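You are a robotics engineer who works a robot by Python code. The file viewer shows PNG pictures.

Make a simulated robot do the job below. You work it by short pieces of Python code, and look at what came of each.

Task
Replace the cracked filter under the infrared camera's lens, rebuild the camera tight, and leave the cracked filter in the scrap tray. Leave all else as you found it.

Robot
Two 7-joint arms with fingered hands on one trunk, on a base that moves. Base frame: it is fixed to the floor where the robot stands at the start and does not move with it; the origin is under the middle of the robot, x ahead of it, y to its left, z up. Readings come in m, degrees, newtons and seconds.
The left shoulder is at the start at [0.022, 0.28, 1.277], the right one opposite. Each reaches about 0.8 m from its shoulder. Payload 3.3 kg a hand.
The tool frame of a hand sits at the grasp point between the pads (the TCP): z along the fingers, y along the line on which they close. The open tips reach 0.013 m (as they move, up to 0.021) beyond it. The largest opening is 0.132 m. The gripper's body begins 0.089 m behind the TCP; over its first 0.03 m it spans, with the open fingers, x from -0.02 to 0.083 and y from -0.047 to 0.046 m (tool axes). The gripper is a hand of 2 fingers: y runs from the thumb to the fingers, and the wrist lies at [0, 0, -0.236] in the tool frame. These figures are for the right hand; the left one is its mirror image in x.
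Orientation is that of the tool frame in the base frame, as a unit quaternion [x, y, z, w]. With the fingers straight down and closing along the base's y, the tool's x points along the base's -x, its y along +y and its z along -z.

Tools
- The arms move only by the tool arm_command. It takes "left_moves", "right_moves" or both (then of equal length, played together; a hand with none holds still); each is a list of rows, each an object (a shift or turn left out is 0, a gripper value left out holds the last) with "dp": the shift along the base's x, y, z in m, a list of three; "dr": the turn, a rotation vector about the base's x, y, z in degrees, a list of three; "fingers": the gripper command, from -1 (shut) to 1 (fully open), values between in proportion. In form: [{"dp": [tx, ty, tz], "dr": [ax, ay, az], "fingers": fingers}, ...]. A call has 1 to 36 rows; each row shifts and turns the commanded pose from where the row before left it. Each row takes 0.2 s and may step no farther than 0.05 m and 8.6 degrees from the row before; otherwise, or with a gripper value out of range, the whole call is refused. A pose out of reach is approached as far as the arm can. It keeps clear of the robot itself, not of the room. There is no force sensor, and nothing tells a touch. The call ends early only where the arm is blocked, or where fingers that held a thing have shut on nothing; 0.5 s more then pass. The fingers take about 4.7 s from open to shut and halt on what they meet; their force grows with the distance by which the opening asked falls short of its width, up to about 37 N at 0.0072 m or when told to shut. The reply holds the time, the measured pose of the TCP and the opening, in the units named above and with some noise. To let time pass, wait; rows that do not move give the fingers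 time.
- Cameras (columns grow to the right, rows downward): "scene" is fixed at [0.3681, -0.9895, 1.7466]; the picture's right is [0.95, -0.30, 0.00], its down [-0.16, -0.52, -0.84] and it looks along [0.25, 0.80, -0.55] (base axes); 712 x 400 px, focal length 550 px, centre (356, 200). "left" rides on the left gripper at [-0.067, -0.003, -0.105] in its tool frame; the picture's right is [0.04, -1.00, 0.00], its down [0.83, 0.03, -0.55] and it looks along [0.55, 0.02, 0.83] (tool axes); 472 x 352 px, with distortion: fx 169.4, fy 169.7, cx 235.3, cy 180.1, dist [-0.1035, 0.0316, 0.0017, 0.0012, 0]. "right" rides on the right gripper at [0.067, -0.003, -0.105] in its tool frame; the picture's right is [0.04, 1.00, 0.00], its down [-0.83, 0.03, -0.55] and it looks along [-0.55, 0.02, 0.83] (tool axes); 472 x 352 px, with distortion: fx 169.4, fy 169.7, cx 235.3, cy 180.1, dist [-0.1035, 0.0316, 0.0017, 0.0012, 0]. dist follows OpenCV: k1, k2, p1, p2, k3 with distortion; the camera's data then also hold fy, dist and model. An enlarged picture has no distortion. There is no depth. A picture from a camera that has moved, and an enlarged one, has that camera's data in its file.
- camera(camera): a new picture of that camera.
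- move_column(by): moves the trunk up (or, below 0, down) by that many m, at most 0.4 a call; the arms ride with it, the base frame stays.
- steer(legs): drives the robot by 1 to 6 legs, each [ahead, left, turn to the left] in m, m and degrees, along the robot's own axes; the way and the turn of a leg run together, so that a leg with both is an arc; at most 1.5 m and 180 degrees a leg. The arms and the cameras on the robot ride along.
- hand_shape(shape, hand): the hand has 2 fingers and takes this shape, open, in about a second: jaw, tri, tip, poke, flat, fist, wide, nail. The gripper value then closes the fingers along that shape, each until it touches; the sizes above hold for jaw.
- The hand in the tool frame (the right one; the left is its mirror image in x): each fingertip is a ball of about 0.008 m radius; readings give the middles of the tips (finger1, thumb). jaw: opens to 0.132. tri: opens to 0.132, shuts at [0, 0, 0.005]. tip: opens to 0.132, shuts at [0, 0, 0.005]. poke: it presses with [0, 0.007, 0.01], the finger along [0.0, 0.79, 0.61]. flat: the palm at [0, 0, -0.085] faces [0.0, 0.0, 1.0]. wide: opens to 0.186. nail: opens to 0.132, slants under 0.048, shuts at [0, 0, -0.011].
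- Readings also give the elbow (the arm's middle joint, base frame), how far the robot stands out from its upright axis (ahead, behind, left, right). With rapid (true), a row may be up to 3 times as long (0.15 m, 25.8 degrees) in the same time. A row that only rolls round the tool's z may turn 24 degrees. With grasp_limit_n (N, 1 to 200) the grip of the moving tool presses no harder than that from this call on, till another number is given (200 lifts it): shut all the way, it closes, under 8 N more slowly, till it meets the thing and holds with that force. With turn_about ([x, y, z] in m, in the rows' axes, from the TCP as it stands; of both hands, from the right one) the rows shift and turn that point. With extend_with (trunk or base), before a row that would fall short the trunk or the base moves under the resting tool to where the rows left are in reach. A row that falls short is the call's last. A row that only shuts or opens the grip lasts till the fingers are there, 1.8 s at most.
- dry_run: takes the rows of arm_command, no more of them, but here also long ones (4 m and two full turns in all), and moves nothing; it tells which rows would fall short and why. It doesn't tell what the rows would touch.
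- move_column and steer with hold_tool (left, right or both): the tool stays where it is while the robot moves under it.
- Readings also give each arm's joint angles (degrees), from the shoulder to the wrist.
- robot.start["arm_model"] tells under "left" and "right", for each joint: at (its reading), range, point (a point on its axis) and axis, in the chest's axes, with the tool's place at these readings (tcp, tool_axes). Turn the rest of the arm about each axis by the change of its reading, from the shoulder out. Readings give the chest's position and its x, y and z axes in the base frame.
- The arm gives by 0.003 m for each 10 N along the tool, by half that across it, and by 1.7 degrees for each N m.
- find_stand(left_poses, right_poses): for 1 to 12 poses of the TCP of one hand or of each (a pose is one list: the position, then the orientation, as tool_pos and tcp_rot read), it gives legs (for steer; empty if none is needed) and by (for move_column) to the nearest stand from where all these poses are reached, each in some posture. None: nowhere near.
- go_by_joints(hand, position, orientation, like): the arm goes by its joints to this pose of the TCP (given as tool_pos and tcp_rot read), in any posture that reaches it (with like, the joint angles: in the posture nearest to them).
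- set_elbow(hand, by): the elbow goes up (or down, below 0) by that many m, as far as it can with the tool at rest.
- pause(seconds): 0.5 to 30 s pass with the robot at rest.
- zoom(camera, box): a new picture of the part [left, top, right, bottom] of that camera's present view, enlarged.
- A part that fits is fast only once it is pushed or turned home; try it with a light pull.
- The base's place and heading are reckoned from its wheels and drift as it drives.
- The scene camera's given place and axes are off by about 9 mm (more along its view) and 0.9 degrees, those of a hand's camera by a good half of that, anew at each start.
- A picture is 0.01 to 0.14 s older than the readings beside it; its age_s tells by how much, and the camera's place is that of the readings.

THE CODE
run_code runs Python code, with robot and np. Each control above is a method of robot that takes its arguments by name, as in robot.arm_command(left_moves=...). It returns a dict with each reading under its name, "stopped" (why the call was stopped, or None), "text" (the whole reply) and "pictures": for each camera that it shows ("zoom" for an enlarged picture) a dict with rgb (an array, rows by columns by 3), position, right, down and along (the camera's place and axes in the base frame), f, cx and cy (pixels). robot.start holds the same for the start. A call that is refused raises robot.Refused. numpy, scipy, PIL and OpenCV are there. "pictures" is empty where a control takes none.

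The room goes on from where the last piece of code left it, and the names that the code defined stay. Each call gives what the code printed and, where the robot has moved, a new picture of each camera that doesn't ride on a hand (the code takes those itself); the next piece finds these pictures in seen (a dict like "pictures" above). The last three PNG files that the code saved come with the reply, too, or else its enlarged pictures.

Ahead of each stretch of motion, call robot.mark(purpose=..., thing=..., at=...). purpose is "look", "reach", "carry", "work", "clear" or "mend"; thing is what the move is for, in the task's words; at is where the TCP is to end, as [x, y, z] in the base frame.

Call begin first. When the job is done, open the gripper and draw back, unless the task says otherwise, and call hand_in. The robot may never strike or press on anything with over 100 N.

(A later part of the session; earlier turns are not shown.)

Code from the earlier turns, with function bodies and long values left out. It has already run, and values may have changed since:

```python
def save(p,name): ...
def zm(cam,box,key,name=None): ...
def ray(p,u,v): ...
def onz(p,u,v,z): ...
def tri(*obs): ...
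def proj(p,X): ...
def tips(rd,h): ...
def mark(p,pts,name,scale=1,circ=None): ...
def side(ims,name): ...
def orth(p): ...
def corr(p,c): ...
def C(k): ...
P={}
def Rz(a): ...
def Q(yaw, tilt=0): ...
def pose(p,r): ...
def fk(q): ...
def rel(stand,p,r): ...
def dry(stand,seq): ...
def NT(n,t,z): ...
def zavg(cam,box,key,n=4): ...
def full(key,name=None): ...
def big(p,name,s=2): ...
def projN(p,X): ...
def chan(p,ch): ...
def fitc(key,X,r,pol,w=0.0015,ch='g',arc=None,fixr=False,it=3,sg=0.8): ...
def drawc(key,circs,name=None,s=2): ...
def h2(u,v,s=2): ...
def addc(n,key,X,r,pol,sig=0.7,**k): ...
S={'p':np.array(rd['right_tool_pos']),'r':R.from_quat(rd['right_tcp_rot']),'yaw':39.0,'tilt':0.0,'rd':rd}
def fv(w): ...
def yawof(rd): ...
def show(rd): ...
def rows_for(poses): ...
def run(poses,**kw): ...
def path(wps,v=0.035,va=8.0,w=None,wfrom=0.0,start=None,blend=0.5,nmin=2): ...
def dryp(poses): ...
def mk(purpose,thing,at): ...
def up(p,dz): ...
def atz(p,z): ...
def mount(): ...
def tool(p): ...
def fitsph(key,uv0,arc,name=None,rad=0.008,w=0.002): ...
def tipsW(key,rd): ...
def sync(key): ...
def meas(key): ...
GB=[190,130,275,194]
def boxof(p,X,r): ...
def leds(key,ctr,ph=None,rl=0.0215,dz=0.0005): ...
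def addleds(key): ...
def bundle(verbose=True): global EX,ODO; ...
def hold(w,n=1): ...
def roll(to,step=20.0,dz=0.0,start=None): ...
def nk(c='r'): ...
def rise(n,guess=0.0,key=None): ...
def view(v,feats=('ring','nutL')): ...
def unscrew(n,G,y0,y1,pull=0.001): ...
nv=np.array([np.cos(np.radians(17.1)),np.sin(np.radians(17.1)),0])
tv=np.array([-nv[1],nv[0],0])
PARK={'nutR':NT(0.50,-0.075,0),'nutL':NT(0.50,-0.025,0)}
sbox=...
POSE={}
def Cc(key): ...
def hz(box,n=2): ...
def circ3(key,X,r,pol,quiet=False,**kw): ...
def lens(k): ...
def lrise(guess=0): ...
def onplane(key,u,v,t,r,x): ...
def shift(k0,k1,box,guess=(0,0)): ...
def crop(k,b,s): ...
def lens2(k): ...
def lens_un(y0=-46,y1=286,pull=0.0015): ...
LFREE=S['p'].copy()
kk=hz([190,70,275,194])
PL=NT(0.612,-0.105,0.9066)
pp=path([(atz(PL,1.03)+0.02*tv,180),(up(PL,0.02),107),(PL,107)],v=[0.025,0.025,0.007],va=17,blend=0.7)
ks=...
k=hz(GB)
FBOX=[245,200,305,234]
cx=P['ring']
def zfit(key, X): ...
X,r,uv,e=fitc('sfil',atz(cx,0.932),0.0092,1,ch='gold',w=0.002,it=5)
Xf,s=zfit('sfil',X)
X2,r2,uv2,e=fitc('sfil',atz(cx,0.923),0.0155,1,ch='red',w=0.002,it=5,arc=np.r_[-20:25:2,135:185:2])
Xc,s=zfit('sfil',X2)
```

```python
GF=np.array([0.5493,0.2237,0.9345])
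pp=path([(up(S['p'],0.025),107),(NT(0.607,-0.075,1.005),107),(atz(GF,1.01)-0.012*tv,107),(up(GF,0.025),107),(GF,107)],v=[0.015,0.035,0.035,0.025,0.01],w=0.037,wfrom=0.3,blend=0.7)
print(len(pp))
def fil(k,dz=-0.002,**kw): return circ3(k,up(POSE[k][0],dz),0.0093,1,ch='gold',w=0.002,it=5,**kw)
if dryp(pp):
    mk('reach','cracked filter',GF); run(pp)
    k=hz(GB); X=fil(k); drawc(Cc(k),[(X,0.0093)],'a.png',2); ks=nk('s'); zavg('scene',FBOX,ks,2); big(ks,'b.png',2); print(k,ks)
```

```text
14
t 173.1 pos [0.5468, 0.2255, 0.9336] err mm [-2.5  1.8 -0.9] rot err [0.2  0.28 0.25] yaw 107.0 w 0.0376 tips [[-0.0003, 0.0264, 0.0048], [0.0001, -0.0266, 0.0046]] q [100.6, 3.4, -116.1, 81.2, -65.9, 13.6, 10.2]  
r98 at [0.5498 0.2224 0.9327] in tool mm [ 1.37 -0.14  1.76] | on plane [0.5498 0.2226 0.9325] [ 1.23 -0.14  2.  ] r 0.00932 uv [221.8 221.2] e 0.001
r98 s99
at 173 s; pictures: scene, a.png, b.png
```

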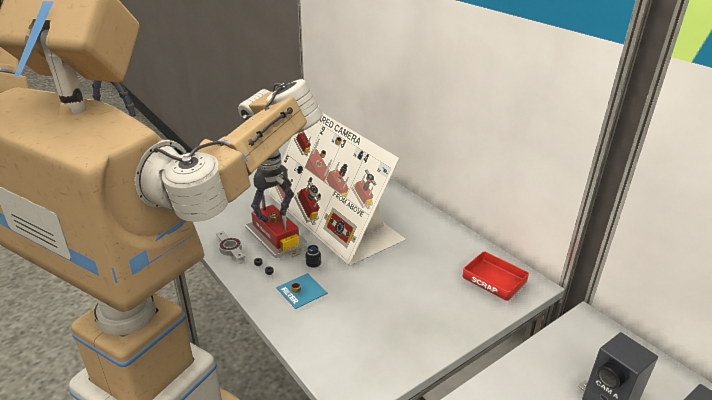

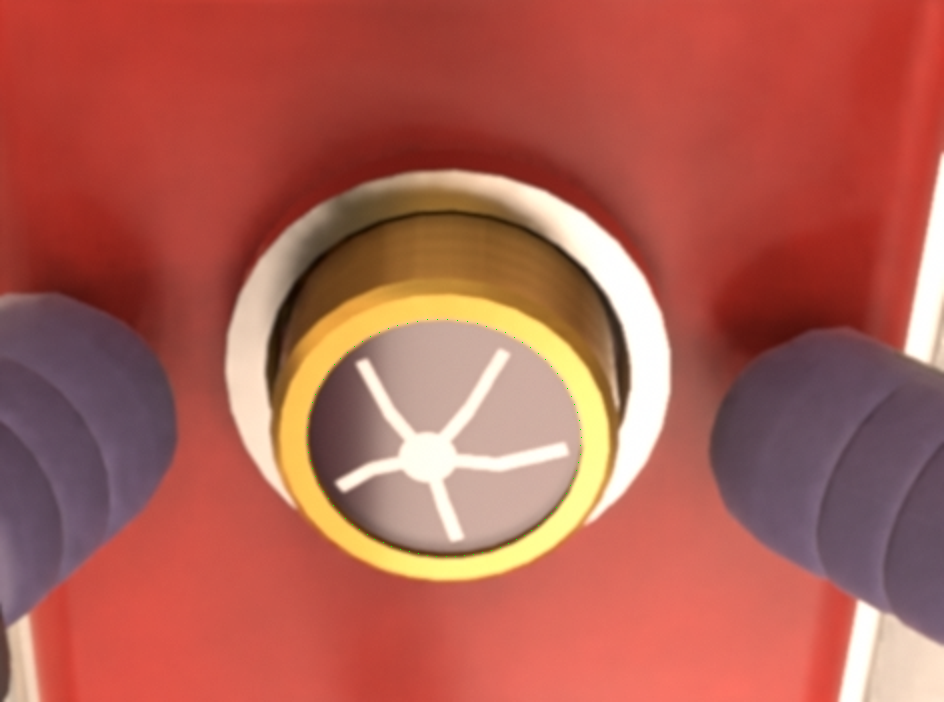

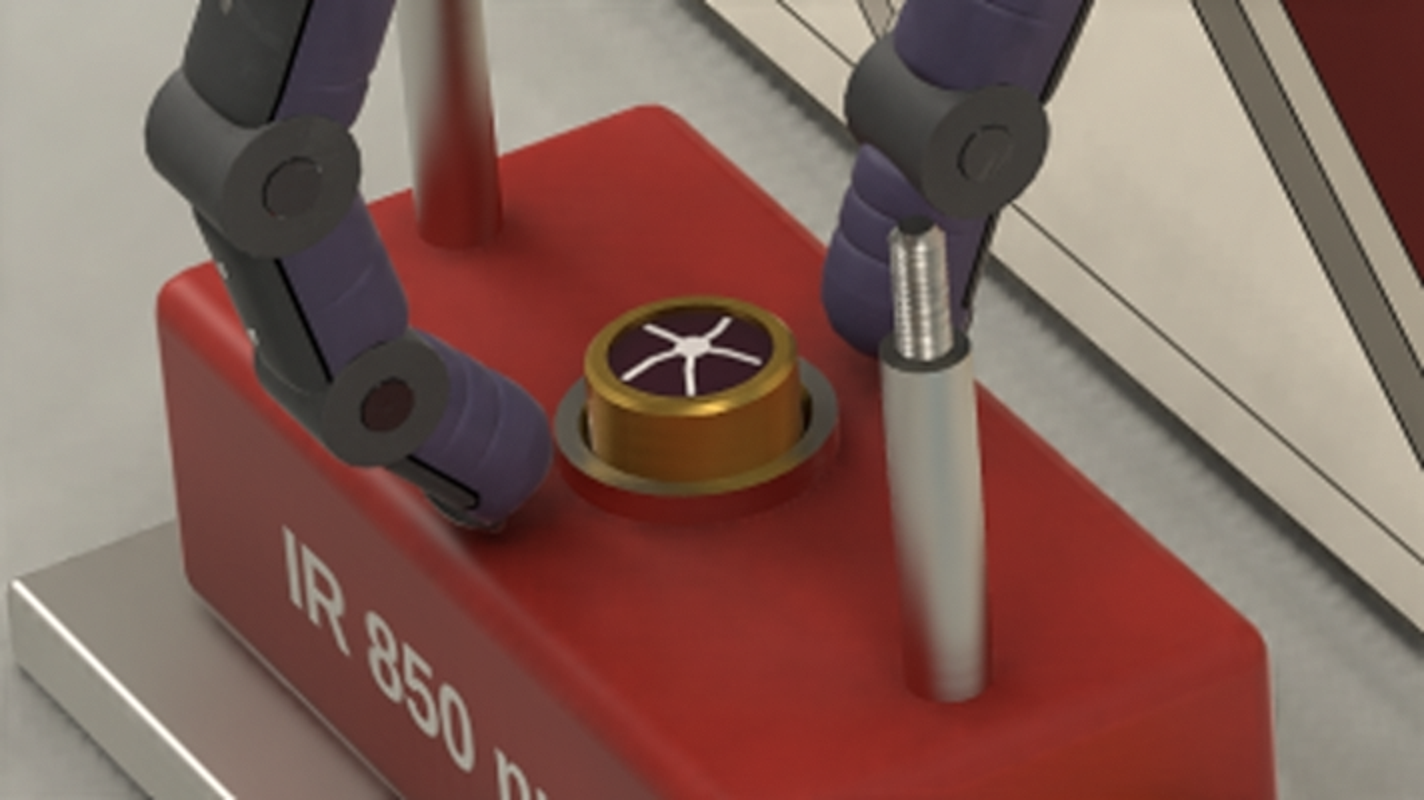

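```python
GF=S['p']+S['r'].apply([0.0012,-0.0001,0])
run([(GF,107,0,0.032),(GF,107,0,0.0)],grasp_limit_n=10)
kF1=hz(GB); fil(kF1)
def frise(guess=0):
    k=nk('s'); zavg('scene',FBOX,k,3); X=atz(P['ring'],0.931)
    _,_,uv0,_=fitc('sfil',X,0.0093,1,ch='gold'); _,r,uv,_=fitc(k,up(X,guess),0.0093,1,ch='gold',w=0.003,it=6)
    d=proj(C(k),up(X,0.001))-proj(C(k),X); print(k,'filter rise',((uv-uv0)@d/(d@d)).round(2),(uv-uv0).round(2),r); big(k,'b.png',2); return k
frise()
mk('carry','cracked filter',[1.01,-0.13,0.88])
run(path([(up(GF,0.003),107)],v=0.002))
kF2=hz(GB); fil(kF2); frise(0.002); side([big(kF1,None,1),big(kF2,None,1)],'a.png')
```

```text
t 174.7 pos [0.5477, 0.2251, 0.9345] err mm [-2.   2.5 -0. ] rot err [0.2  0.28 0.25] yaw 107 w 0.021 tips [[-0.0004, 0.0183, 0.0045], [0.0003, -0.0181, 0.0039]] q [100.7, 3.7, -116.0, 81.6, -65.9, 13.5, 10.3]  
r100 at [0.5491 0.223  0.9327] in tool mm [-0.63  0.51  1.78] | on plane [0.549  0.2232 0.9325] [-0.76  0.51  2.  ] r 0.00932 uv [226.2 233.9] e 0.055
s101 filter rise 1.01 [-3.93 -3.37] 0.009330729983254838
t 175.7 pos [0.5484, 0.2241, 0.9354] err mm [-1.3  1.5 -2.1] rot err [0.2  0.28 0.25] yaw 107.0 w 0.0189 tips [[0.0004, 0.0173, 0.0046], [0.0003, -0.0183, 0.0047]] q [101.0, 3.8, -115.8, 81.9, -66.1, 13.6, 10.4]  
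r102 at [0.5494 0.2232 0.9356] in tool mm [-0.71  0.14  1.92] | on plane [0.5494 0.2233 0.9355] [-0.76  0.14  2.  ] r 0.00931 uv [223.5 233.8] e 0.029
s103 filter rise 2.68 [-3.05 -9.59] 0.009283375236237349
at 176 s; pictures: scene, b.png, a.png
```

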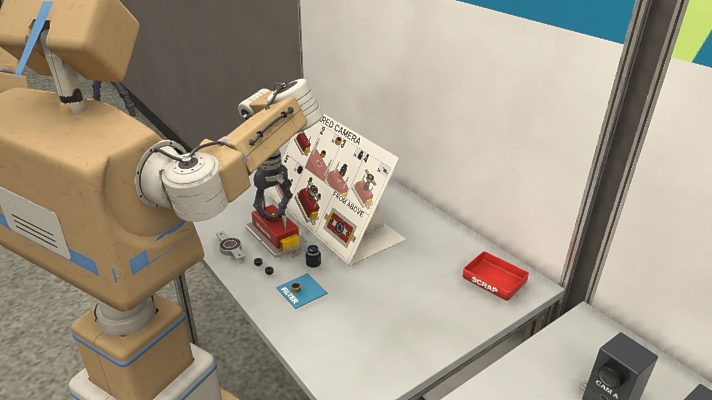

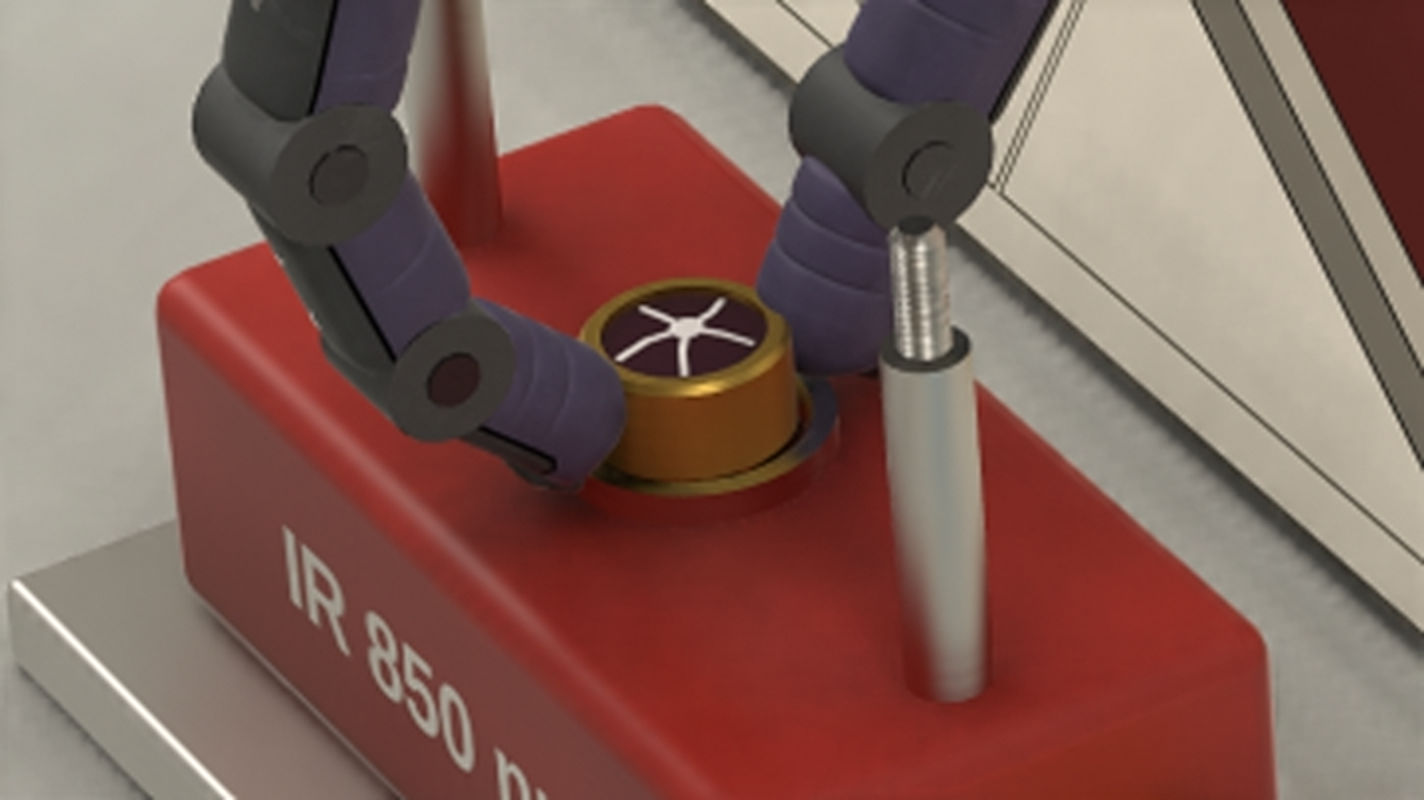

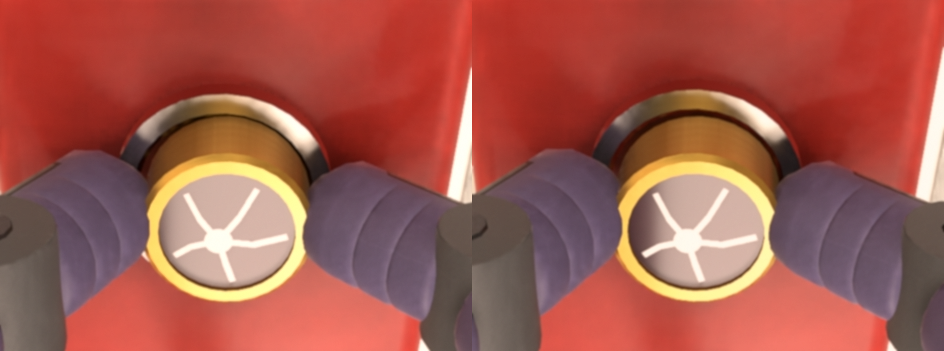

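```python
TZ=0.860
rim=[onz(C('s2'),u,v,TZ+0.03) for u,v in[(300,81),(197,168),(428,288),(527,188)]]; print(rim,np.mean(rim,0))
print([onz(C('s2'),u,v,TZ) for u,v in[(194,213),(420,329),(518,232)]])
cb=onz(C('s3'),378,388,TZ); ct=onz(C('s3'),490,144,1.128); print('card',cb,cb@nv,cb@tv,ct,ct@nv,ct@tv)
TC=np.mean(rim,0); e1=rim[0]-rim[1]; print(np.degrees(np.arctan2(e1[1],e1[0])),np.linalg.norm(e1),np.linalg.norm(rim[2]-rim[1]))
for yaw,tilt,back in((15,30,0.0),(15,35,0.0),(5,35,0.005),(5,40,0.0),(185,-30,0),(185,-35,0)):
    tg=atz(TC,0.883)-[back,0,0]
    pp=path([(up(GF,0.012),107),(atz(GF,1.01),107),(NT(0.62,-0.22,1.0),107+(yaw-107)*0.5,tilt*0.25),(up(tg,0.07)-[0.03,0,0],yaw,tilt),(up(tg,0.03),yaw,tilt),(tg,yaw,tilt)],v=[0.008,0.03,0.045,0.045,0.025,0.01],blend=0.8)
    print(yaw,tilt,len(pp),dryp(pp))
```

```text
[array([ 1.0294, -0.0517,  0.89  ]), array([ 0.9457, -0.0959,  0.89  ]), array([ 1.0047, -0.2079,  0.89  ]), array([ 1.0901, -0.1619,  0.89  ])] [ 1.0175 -0.1293  0.89  ]
[array([ 0.9482, -0.0952,  0.86  ]), array([ 1.0083, -0.204 ,  0.86  ]), array([ 1.0922, -0.1602,  0.86  ])]
card [0.6996 0.0438 0.86  ] 0.6815123857243303 -0.16385534908347069 [0.8356 0.0766 1.128 ] 0.8212216753327602 -0.17248987007122596
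27.825581229153187 0.09468718325445817 0.12657188119583268
DRY row 20, 21, 23 (row 20: joint 3 at its end (1 is at the shoulder); short by 0.004 m and 0.0 degrees; the last pose is in reach with the trunk moved by -0.05 m; with extend_with the robot looks for a place from which the rows are in reach)
15 30 24 False
DRY row 24 (row 24: joint 3 at its end (1 is at the shoulder); short by 0.004 m and 0.0 degrees; the last pose is in reach with the trunk moved by -0.05 m; with extend_with the robot looks for a place from which the rows are in reach)
15 35 24 False
5 35 24 True
5 40 25 True
DRY row 20, 21, 23 (row 20: joint 3 at its end (1 is at the shoulder); short by 0.004 m and 0.0 degrees; the last pose is in reach with the trunk moved by -0.05 m; with extend_with the robot looks for a place from which the rows are in reach)
185 -30 24 False
185 -35 24 True
at 176 s; pictures: scene
```

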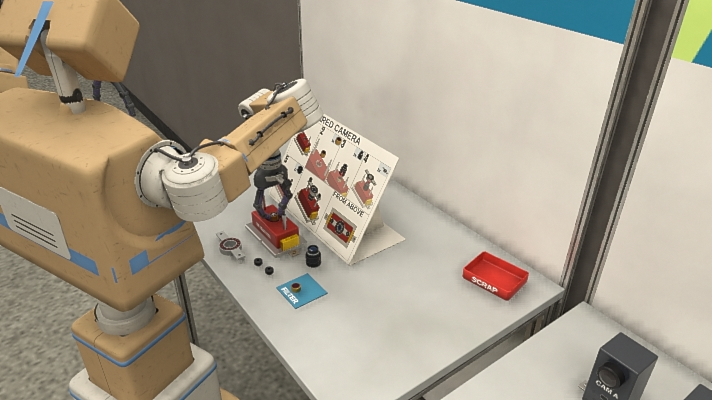

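```python
yaw,tilt=185,-35; tg=atz(TC,0.883)-[0.005,0,0]
pp=path([(up(GF,0.012),107),(atz(GF,1.012),107),(NT(0.62,-0.23,1.0),146,tilt*0.25),(up(tg,0.07)-[0.03,0,0],yaw,tilt),(up(tg,0.02),yaw,tilt)],v=[0.008,0.03,0.043,0.043,0.02],blend=0.7)
if dryp(pp):
    mk('carry','cracked filter',tg); run(pp)
    k=hz([150,90,310,230]); big(k,'a.png',2); meas(k); ks=nk('s'); zavg('scene',[440,235,550,315],ks,2); big(ks,'b.png',2); print(k,ks)
    zavg('scene',FBOX,'sseat',4); big('sseat','c.png',1)
```

```text
t 180.9 pos [1.0127, -0.1293, 0.9005] err mm [ 0.2  0.  -2.5] rot err [-0.1   0.05  0.26] yaw 185.0 w 0.0201 tips [[-0.0003, 0.0186, 0.0051], [0.0005, -0.0173, 0.0039]] q [79.9, 44.2, -123.3, 26.4, -29.8, 12.0, -141.4]  
tool [ 1.0114 -0.1301  0.902 ] err [-1.1 -0.7 -1. ] rot [-0.05  0.08  0.19]
r104 s105
at 181 s; pictures: scene, a.png, b.png, c.png
```

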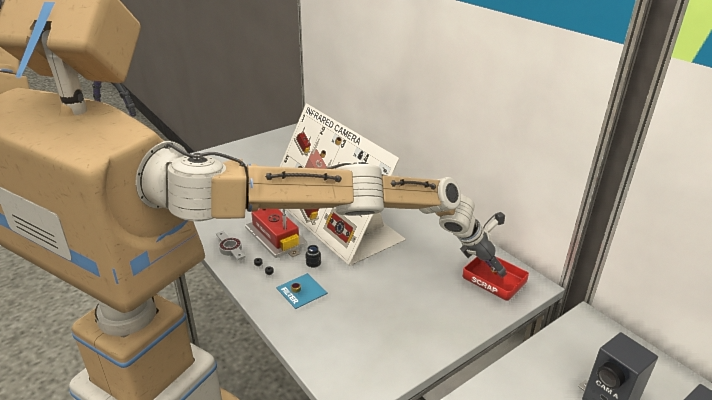

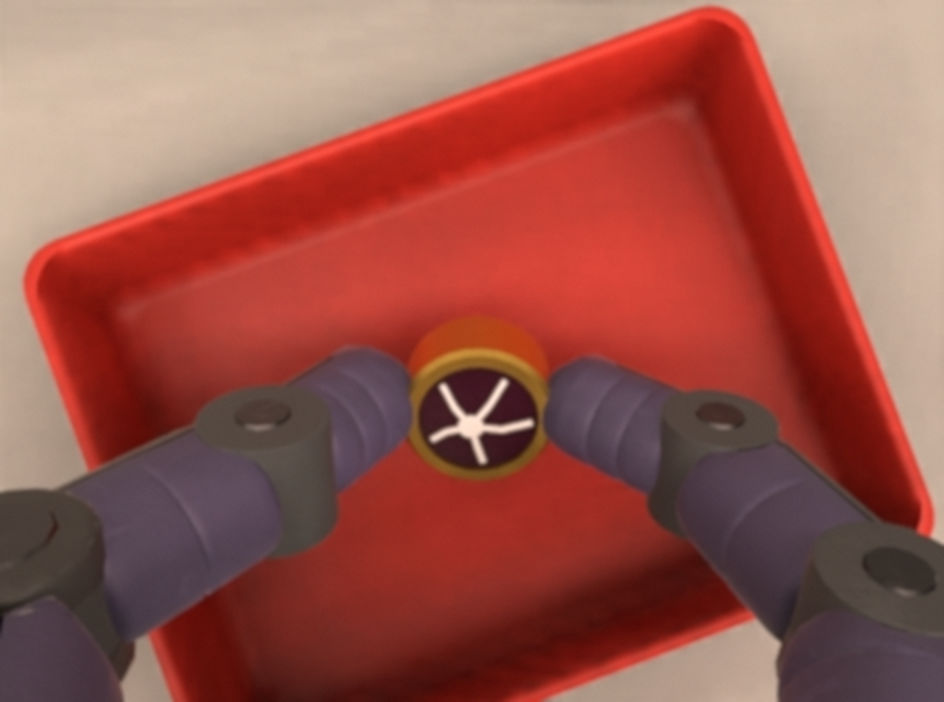

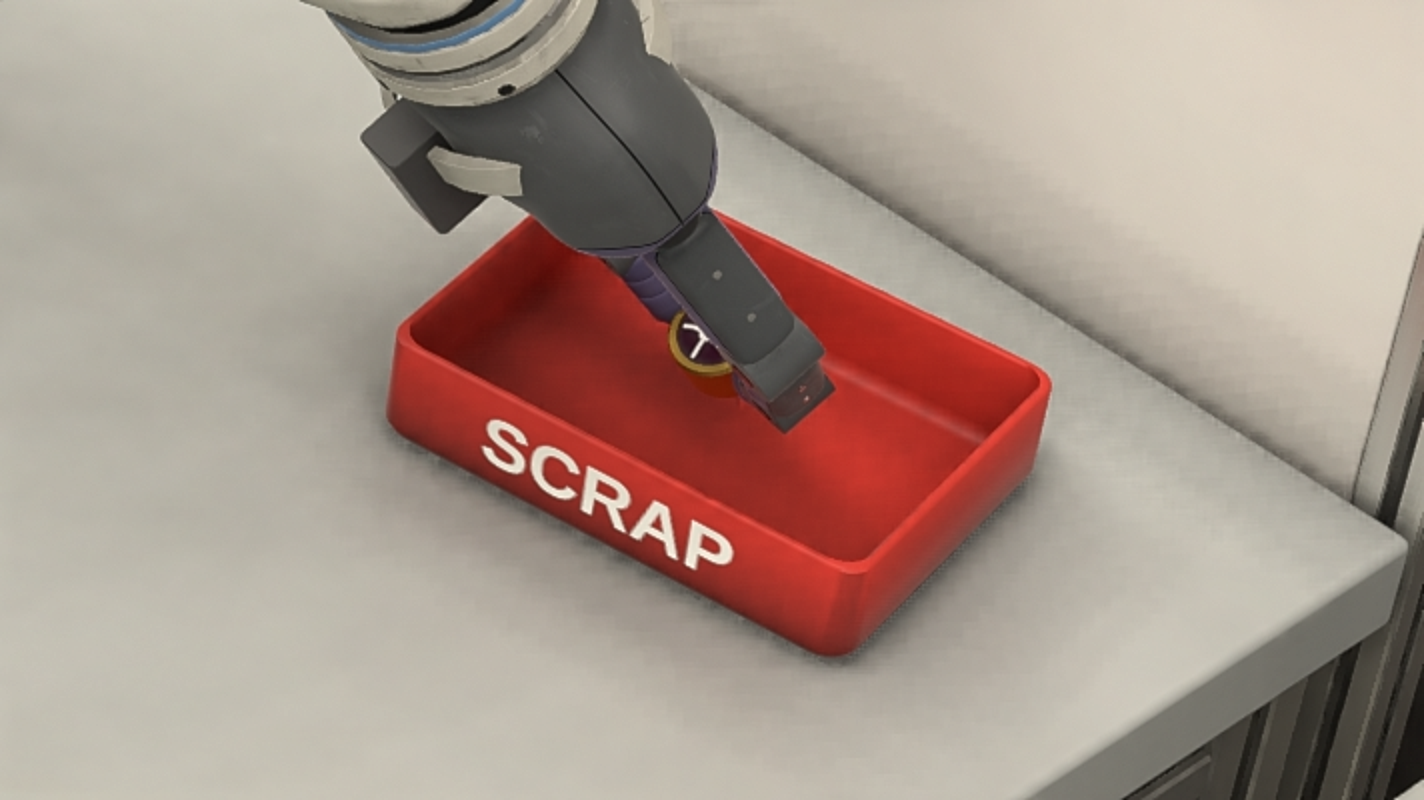

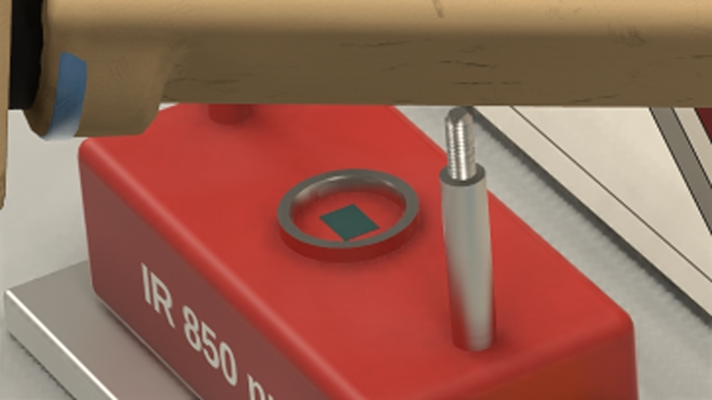

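```python
tg=up(tg,0.0005)
run(path([(tg,yaw,tilt)],v=0.007))
mk('clear','cracked filter',up(tg,0.05))
run(hold(0.038))
k=hz([150,90,310,230]); big(k,'c.png',1)
GN=atz(P['fil']+[0.0014,-0.001,0],0.8815)
pp=path([(up(tg,0.02)-[0.012,0,0],yaw,tilt),(up(tg,0.07)-[0.045,0,0],yaw,tilt),(NT(0.58,-0.24,0.96),120,-5),(up(GN,0.03),107),(GN,107)],v=[0.015,0.035,0.043,0.035,0.012],blend=0.7)
print(len(pp))
if dryp(pp):
    mk('reach','new filter',GN); run(pp)
    k=hz(GB); X=fil(k,-0.003); drawc(Cc(k),[(X,0.0093)],'a.png',1); ks=nk('s'); zavg('scene',sbox(P['fil'],60),ks,2); big(ks,'b.png',1); print(k,ks)
```

```text
t 182.1 pos [1.0138, -0.1297, 0.8829] err mm [ 1.3 -0.4 -0.6] rot err [-0.06  0.05  0.15] yaw 185.0 w 0.0208 tips [[-0.0003, 0.0186, 0.0051], [0.0005, -0.018, 0.0039]] q [73.2, 37.8, -130.3, 13.0, -23.5, 21.3, -133.8]  
t 183.2 pos [1.0132, -0.129, 0.8814] err mm [ 0.7  0.3 -2.1] rot err [-0.07  0.16  0.15] yaw 185.0 w 0.0385 tips [[-0.0001, 0.0265, 0.0051], [-0.0003, -0.0274, 0.0051]] q [73.1, 37.8, -130.3, 13.1, -23.4, 21.3, -133.7]  
20
t 187.5 pos [0.5461, -0.0095, 0.8789] err mm [-1.4 -0.6 -2.6] rot err [0.04 0.25 0.31] yaw 107.0 w 0.0389 tips [[-0.0001, 0.0265, 0.0051], [-0.0003, -0.0274, 0.0051]] q [92.8, 45.3, -118.8, 129.4, -67.1, -15.6, 12.1]  
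r107 at [ 0.5464 -0.0079  0.8797] in tool mm [-1.27  0.76  1.78] | on plane [ 0.5462 -0.0072  0.8785] [-2.01  0.74  3.  ] r 0.00941 uv [227.9 238. ] e 0.002
r107 s108
at 188 s; pictures: scene, c.png, a.png, b.png
```

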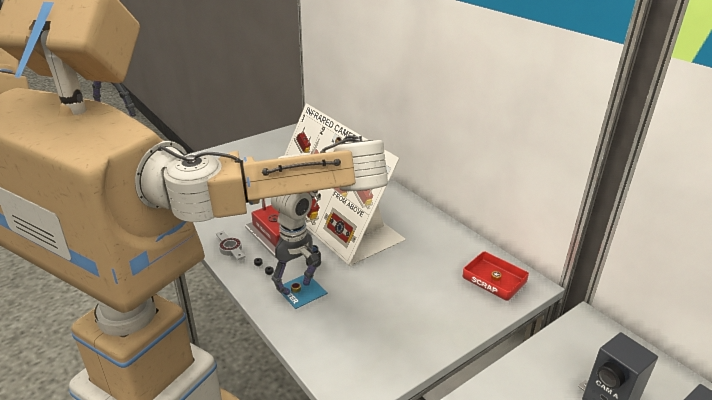

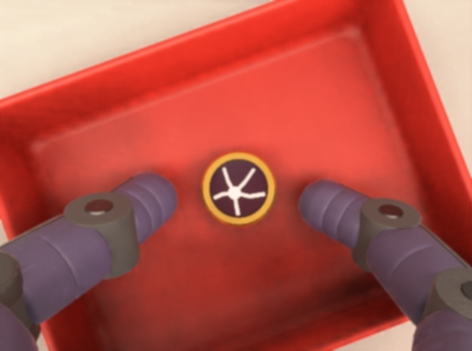

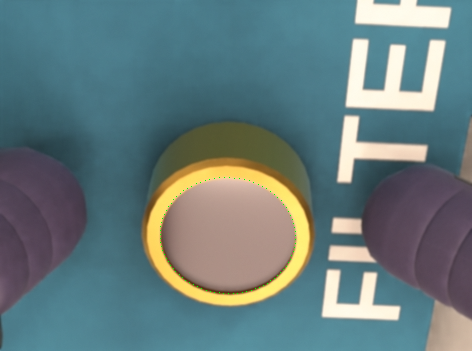

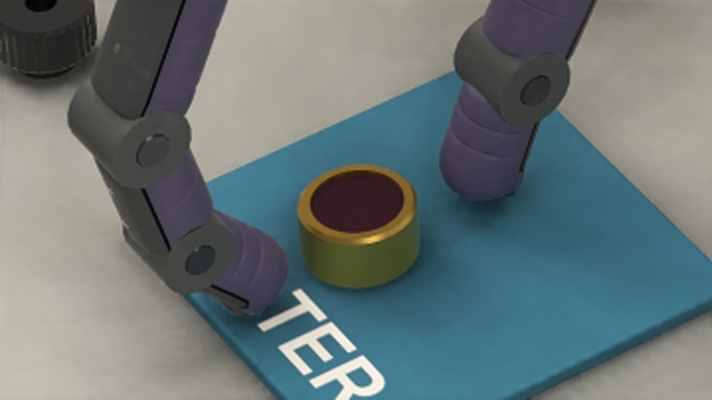

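```python
g=S['p']+S['r'].apply([-0.0011,0.0006,0.0002])
run([(g,107,0,0.032),(g,107,0,0.0)],grasp_limit_n=10)
k=hz(GB); X=fil(k)
H=atz(GF,0.9425)
pp=path([(up(g,0.015),107),(NT(0.53,-0.10,0.99),107),(atz(GF,1.012)-0.03*tv-0.02*nv,107),(atz(GF,0.99),107),(up(H,0.012),107),(H,107)],v=[0.01,0.035,0.035,0.025,0.02,0.008],blend=0.7)
print(len(pp))
if dryp(pp):
    mk('carry','new filter',GF); run(pp)
    k=hz(GB); X=fil(k); print(k)
    Xc=circ3(k,atz(S['p'],0.9235),0.016,1,ch='red',w=0.002,it=5,arc=np.r_[-62:63:3]+287,fixr=True)
    drawc(Cc(k),[(X,0.0093),(Xc,0.016),(atz(X,Xc[2]),0.012)],'a.png',2); frise(0.008)
```

```text
t 189.1 pos [0.544, -0.0094, 0.8788] err mm [-2.6 -1.4 -2.5] rot err [-0.02  0.16  0.31] yaw 107 w 0.0205 tips [[0.0, 0.0168, 0.0054], [0.0005, -0.0178, 0.004]] q [92.7, 44.9, -118.7, 129.5, -67.2, -15.7, 12.5]  
r109 at [ 0.5466 -0.0085  0.8803] in tool mm [0.46 0.08 0.97] | on plane [ 0.5465 -0.0079  0.8793] [-0.15  0.06  2.  ] r 0.00939 uv [223.1 230. ] e 0.015
15
t 192.6 pos [0.5487, 0.2248, 0.9426] err mm [-1.   2.2  0.1] rot err [-0.02  0.16  0.31] yaw 107.0 w 0.0204 tips [[0.0, 0.0168, 0.0054], [0.0005, -0.0178, 0.004]] q [102.0, 3.6, -115.9, 81.8, -66.3, 14.7, 10.3]  
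r110 at [0.5498 0.2224 0.9411] in tool mm [0.2  0.03 1.41] | on plane [0.5497 0.2227 0.9405] [-0.15  0.02  2.  ] r 0.00935 uv [222.8 230. ] e 0.005
r110
r110 at [0.5496 0.2221 0.9235] in tool mm [ 0.4  0.3 19. ] | on plane [0.5496 0.2221 0.9235] [ 0.4  0.3 19. ] r 0.016 uv [228.3 169.6] e 0.03
s111 filter rise 9.3 [ -1.92 -34.11] 0.009270969631298103
at 193 s; pictures: scene, a.png, b.png
```

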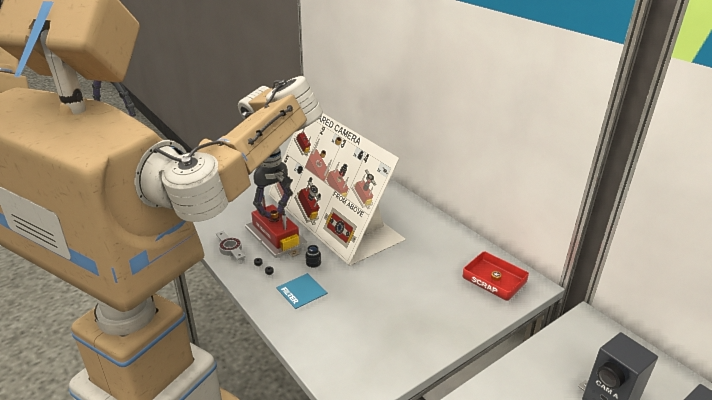

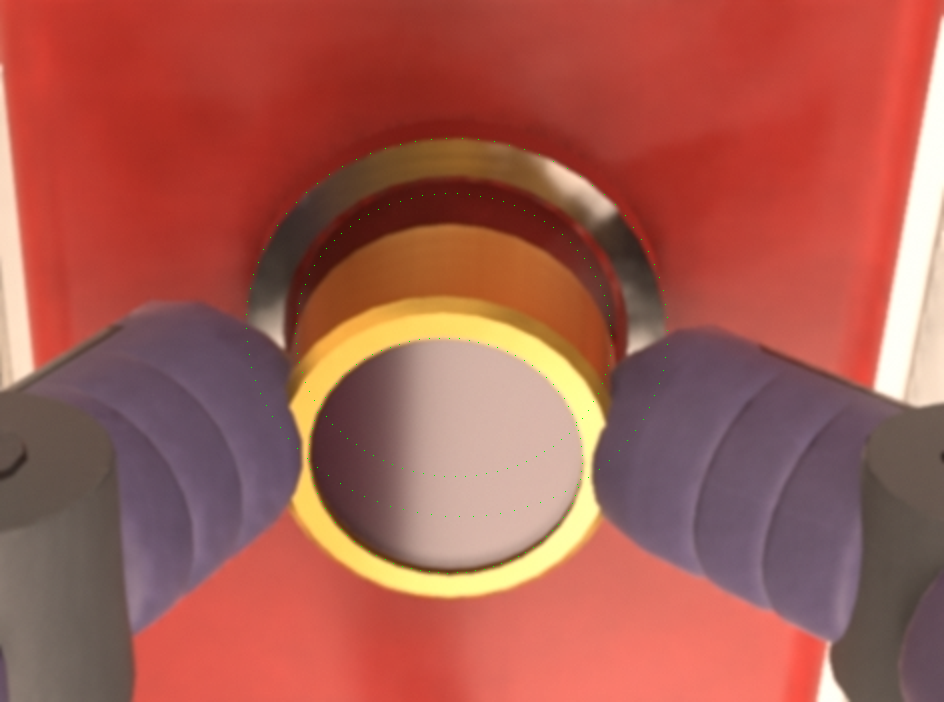

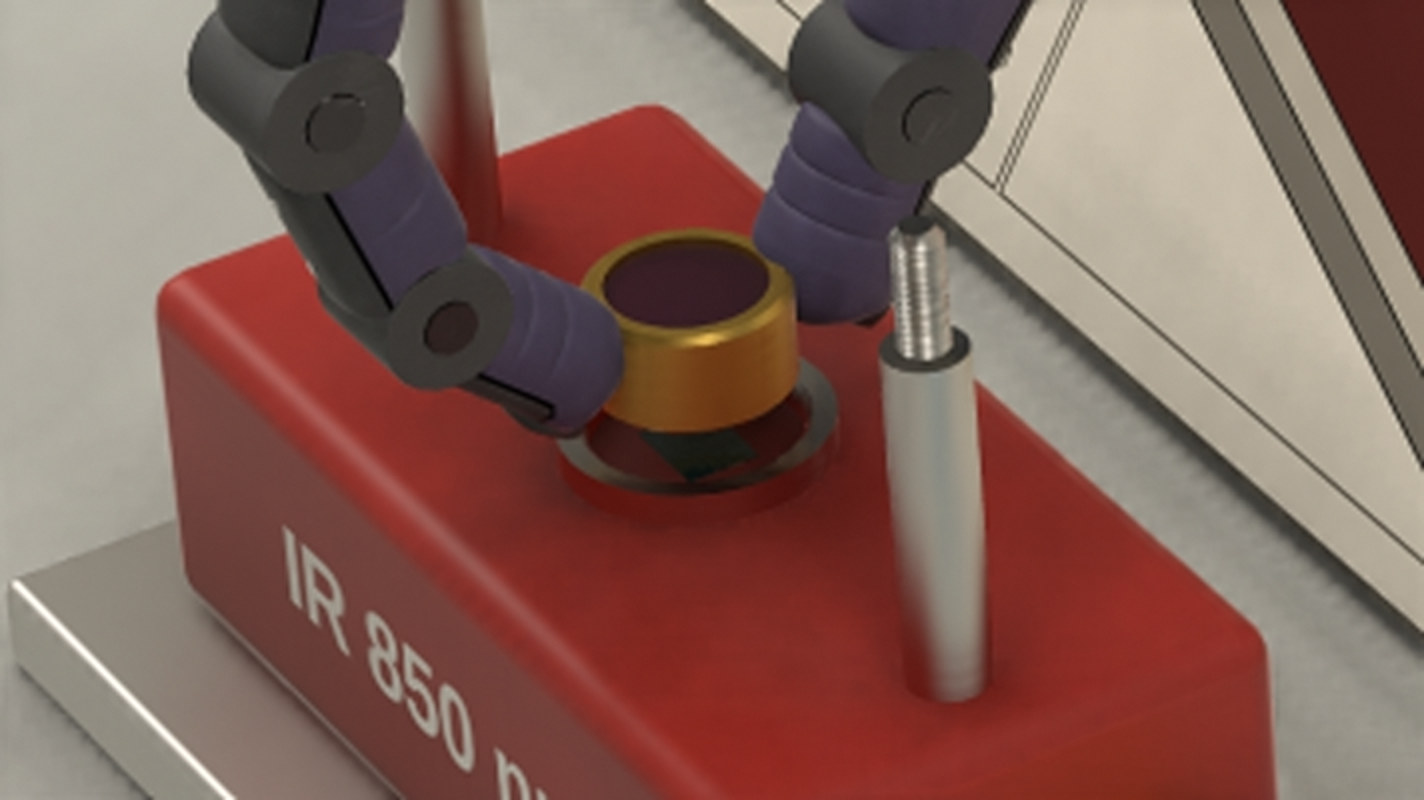

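```python
g=atz(S['p'],0.9335)+S['r'].apply([0.0002,0.0001,0])
mk('carry','new filter',g)
run(path([(g,107)],v=0.003))
k=hz(GB); X=fil(k); big(k,'a.png',1); frise(0.0005)
```

```text
t 193.8 pos [0.5473, 0.2244, 0.936] err mm [-2.4  2.   2.5] rot err [0.11 0.34 0.31] yaw 107.0 w 0.0212 tips [[-0.001, 0.0167, 0.0038], [0.0005, -0.0178, 0.004]] q [101.0, 3.6, -116.3, 81.4, -65.7, 14.1, 10.0]  
r112 at [0.55   0.2224 0.9321] in tool mm [ 0.03 -0.29  1.43] | on plane [0.5499 0.2227 0.9315] [-0.31 -0.3   2.  ] r 0.00935 uv [220.4 230.8] e 0.03
s113 filter rise 2.31 [ 1.12 -8.6 ] 0.009111560881907394
at 194 s; pictures: scene, a.png, b.png
```

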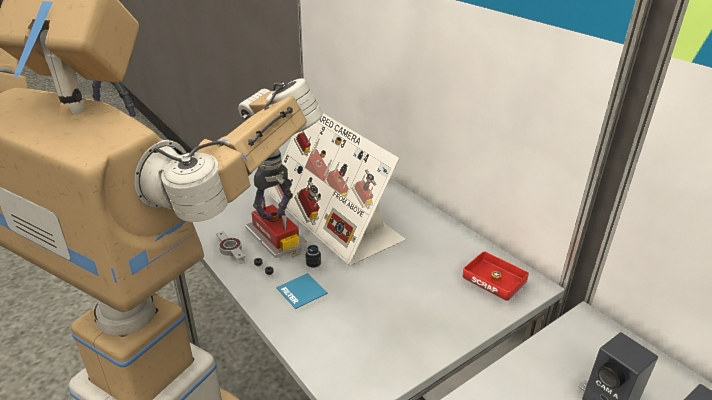

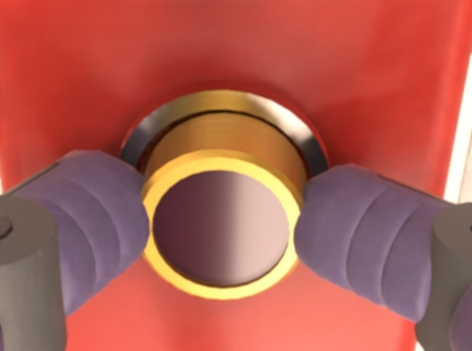

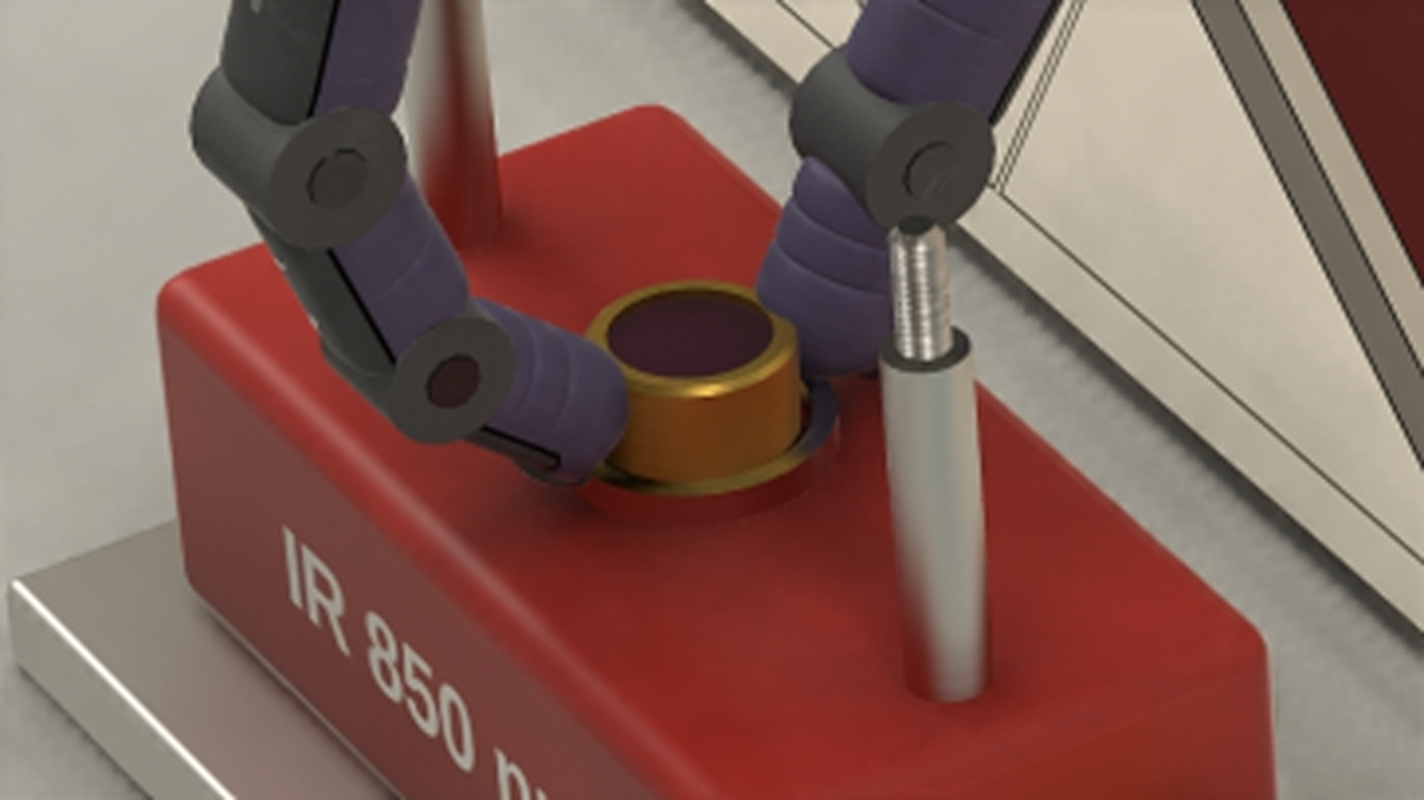

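```python
mk('clear','new filter',up(S['p'],0.001))
run([(up(S['p'],0.001),107,0,0.040)]+[(up(S['p'],0.001),107,0,0.040)])
k=hz(GB); X=fil(k); big(k,'a.png',2); frise(0.0)
Xc=circ3(k,up(X,-0.009),0.016,1,ch='red',w=0.002,it=5,arc=np.r_[-100:101:3]+287)
```

```text
t 194.7 pos [0.5481, 0.2241, 0.9318] err mm [-1.6  1.7 -2.7] rot err [-0.02  0.16  0.31] yaw 107 w 0.0392 tips [[-0.0002, 0.0269, 0.0056], [-0.0006, -0.0295, 0.0056]] q [100.8, 3.7, -116.4, 81.8, -65.6, 13.7, 10.3]  
r114 at [0.5504 0.2231 0.9337] in tool mm [-0.55 -0.86  0.82] | on plane [0.5502 0.2238 0.9325] [-1.27 -0.89  2.  ] r 0.0094 uv [216.  236.6] e 0.027
s115 filter rise -0.06 [ 2.8  -0.05] 0.00931330951160335
r114 at [0.5498 0.2237 0.924 ] in tool mm [-1.26 -0.5  10.53] | on plane [0.5499 0.2233 0.9247] [-0.86 -0.48  9.82] r 0.0159 uv [220.9 206.3] e 0.062
at 195 s; pictures: scene, a.png, b.png
```

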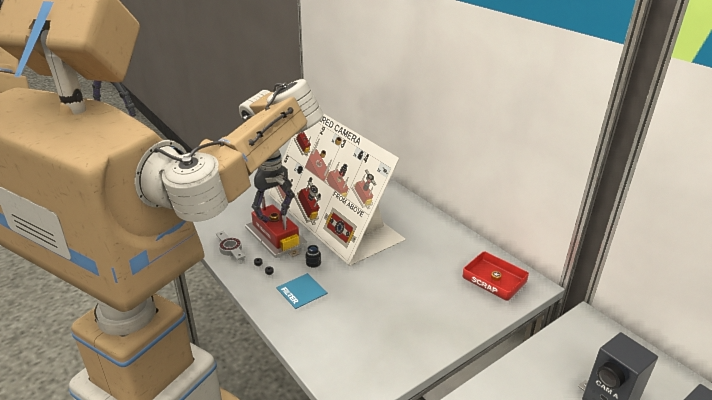

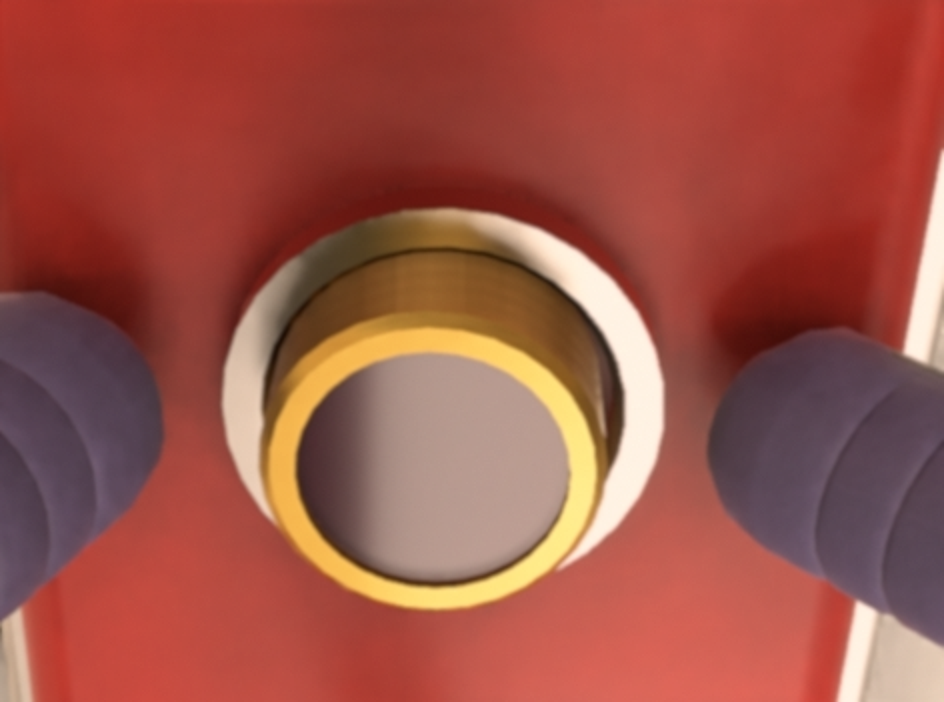

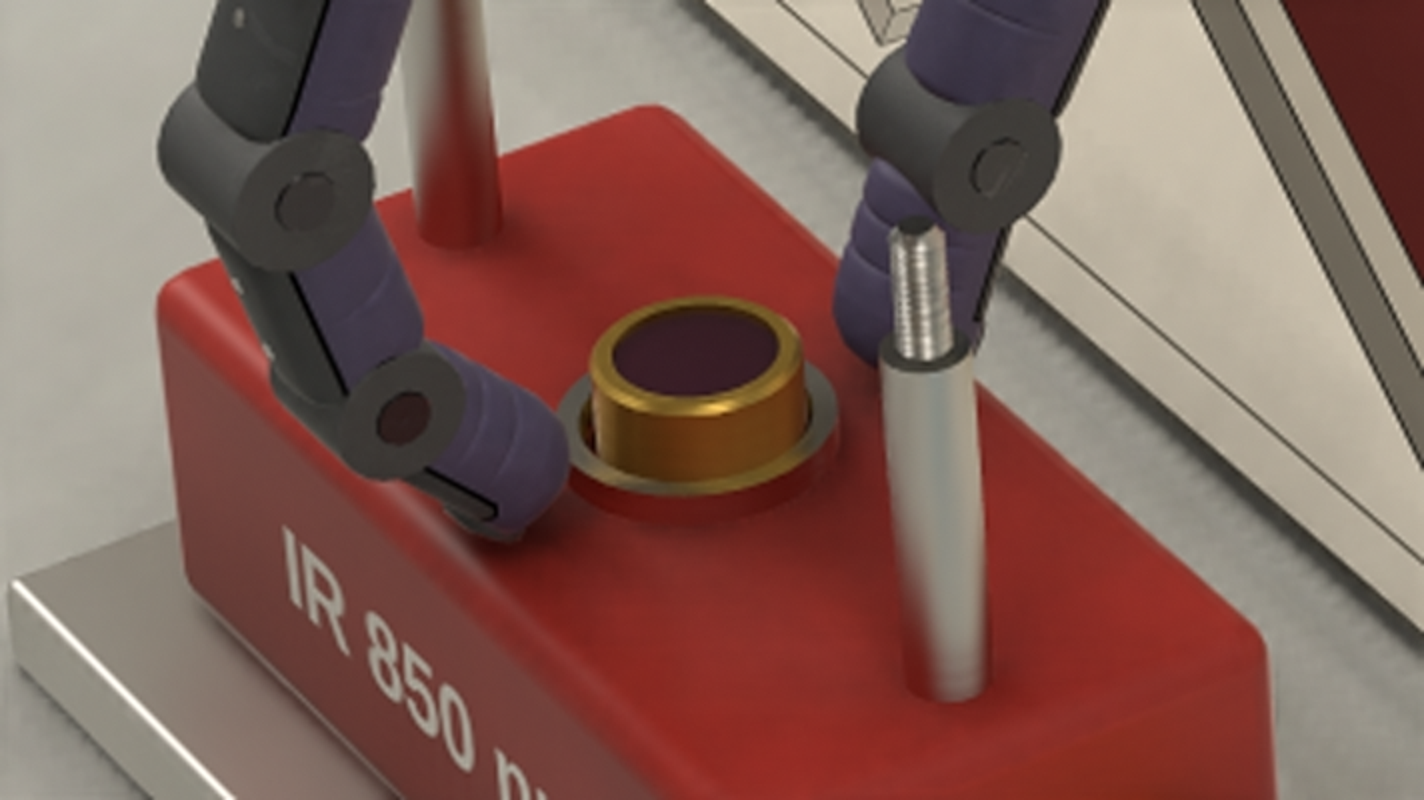

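```python
g=np.array([0.6150,0.0793,0.9075])
pp=path([(up(S['p'],0.02),107),(atz(S['p'],1.012),107),(NT(0.607,-0.08,1.005),107),(up(g,0.03),107),(g,107)],v=[0.015,0.03,0.035,0.03,0.012],w=0.042,wfrom=0.3,blend=0.7)
if dryp(pp):
    mk('reach','lens of the camera',g); run(pp)
    k=hz(GB); X=lens2(k); drawc(Cc(k),[(X,0.0118)],'a.png',1); frise()
```

```text
t 197.9 pos [0.6136, 0.0806, 0.9042] err mm [-1.4  1.3 -3.3] rot err [-0.02  0.16  0.31] yaw 107.0 w 0.0421 tips [[0.0001, 0.029, 0.0049], [-0.0006, -0.0295, 0.0056]] q [101.8, 31.8, -122.9, 104.8, -61.4, 2.6, 2.5]  
r116 at [0.615  0.0791 0.9109] in tool mm [ 0.23  0.04 -3.41] | on plane [0.6146 0.0805 0.9085] [-1.28 -0.   -1.  ] r 0.01208 uv [221.7 248.5] e 0.025
s117 filter rise -0.05 [ 2.8  -0.05] 0.009312283403006234
at 198 s; pictures: scene, a.png, b.png
```

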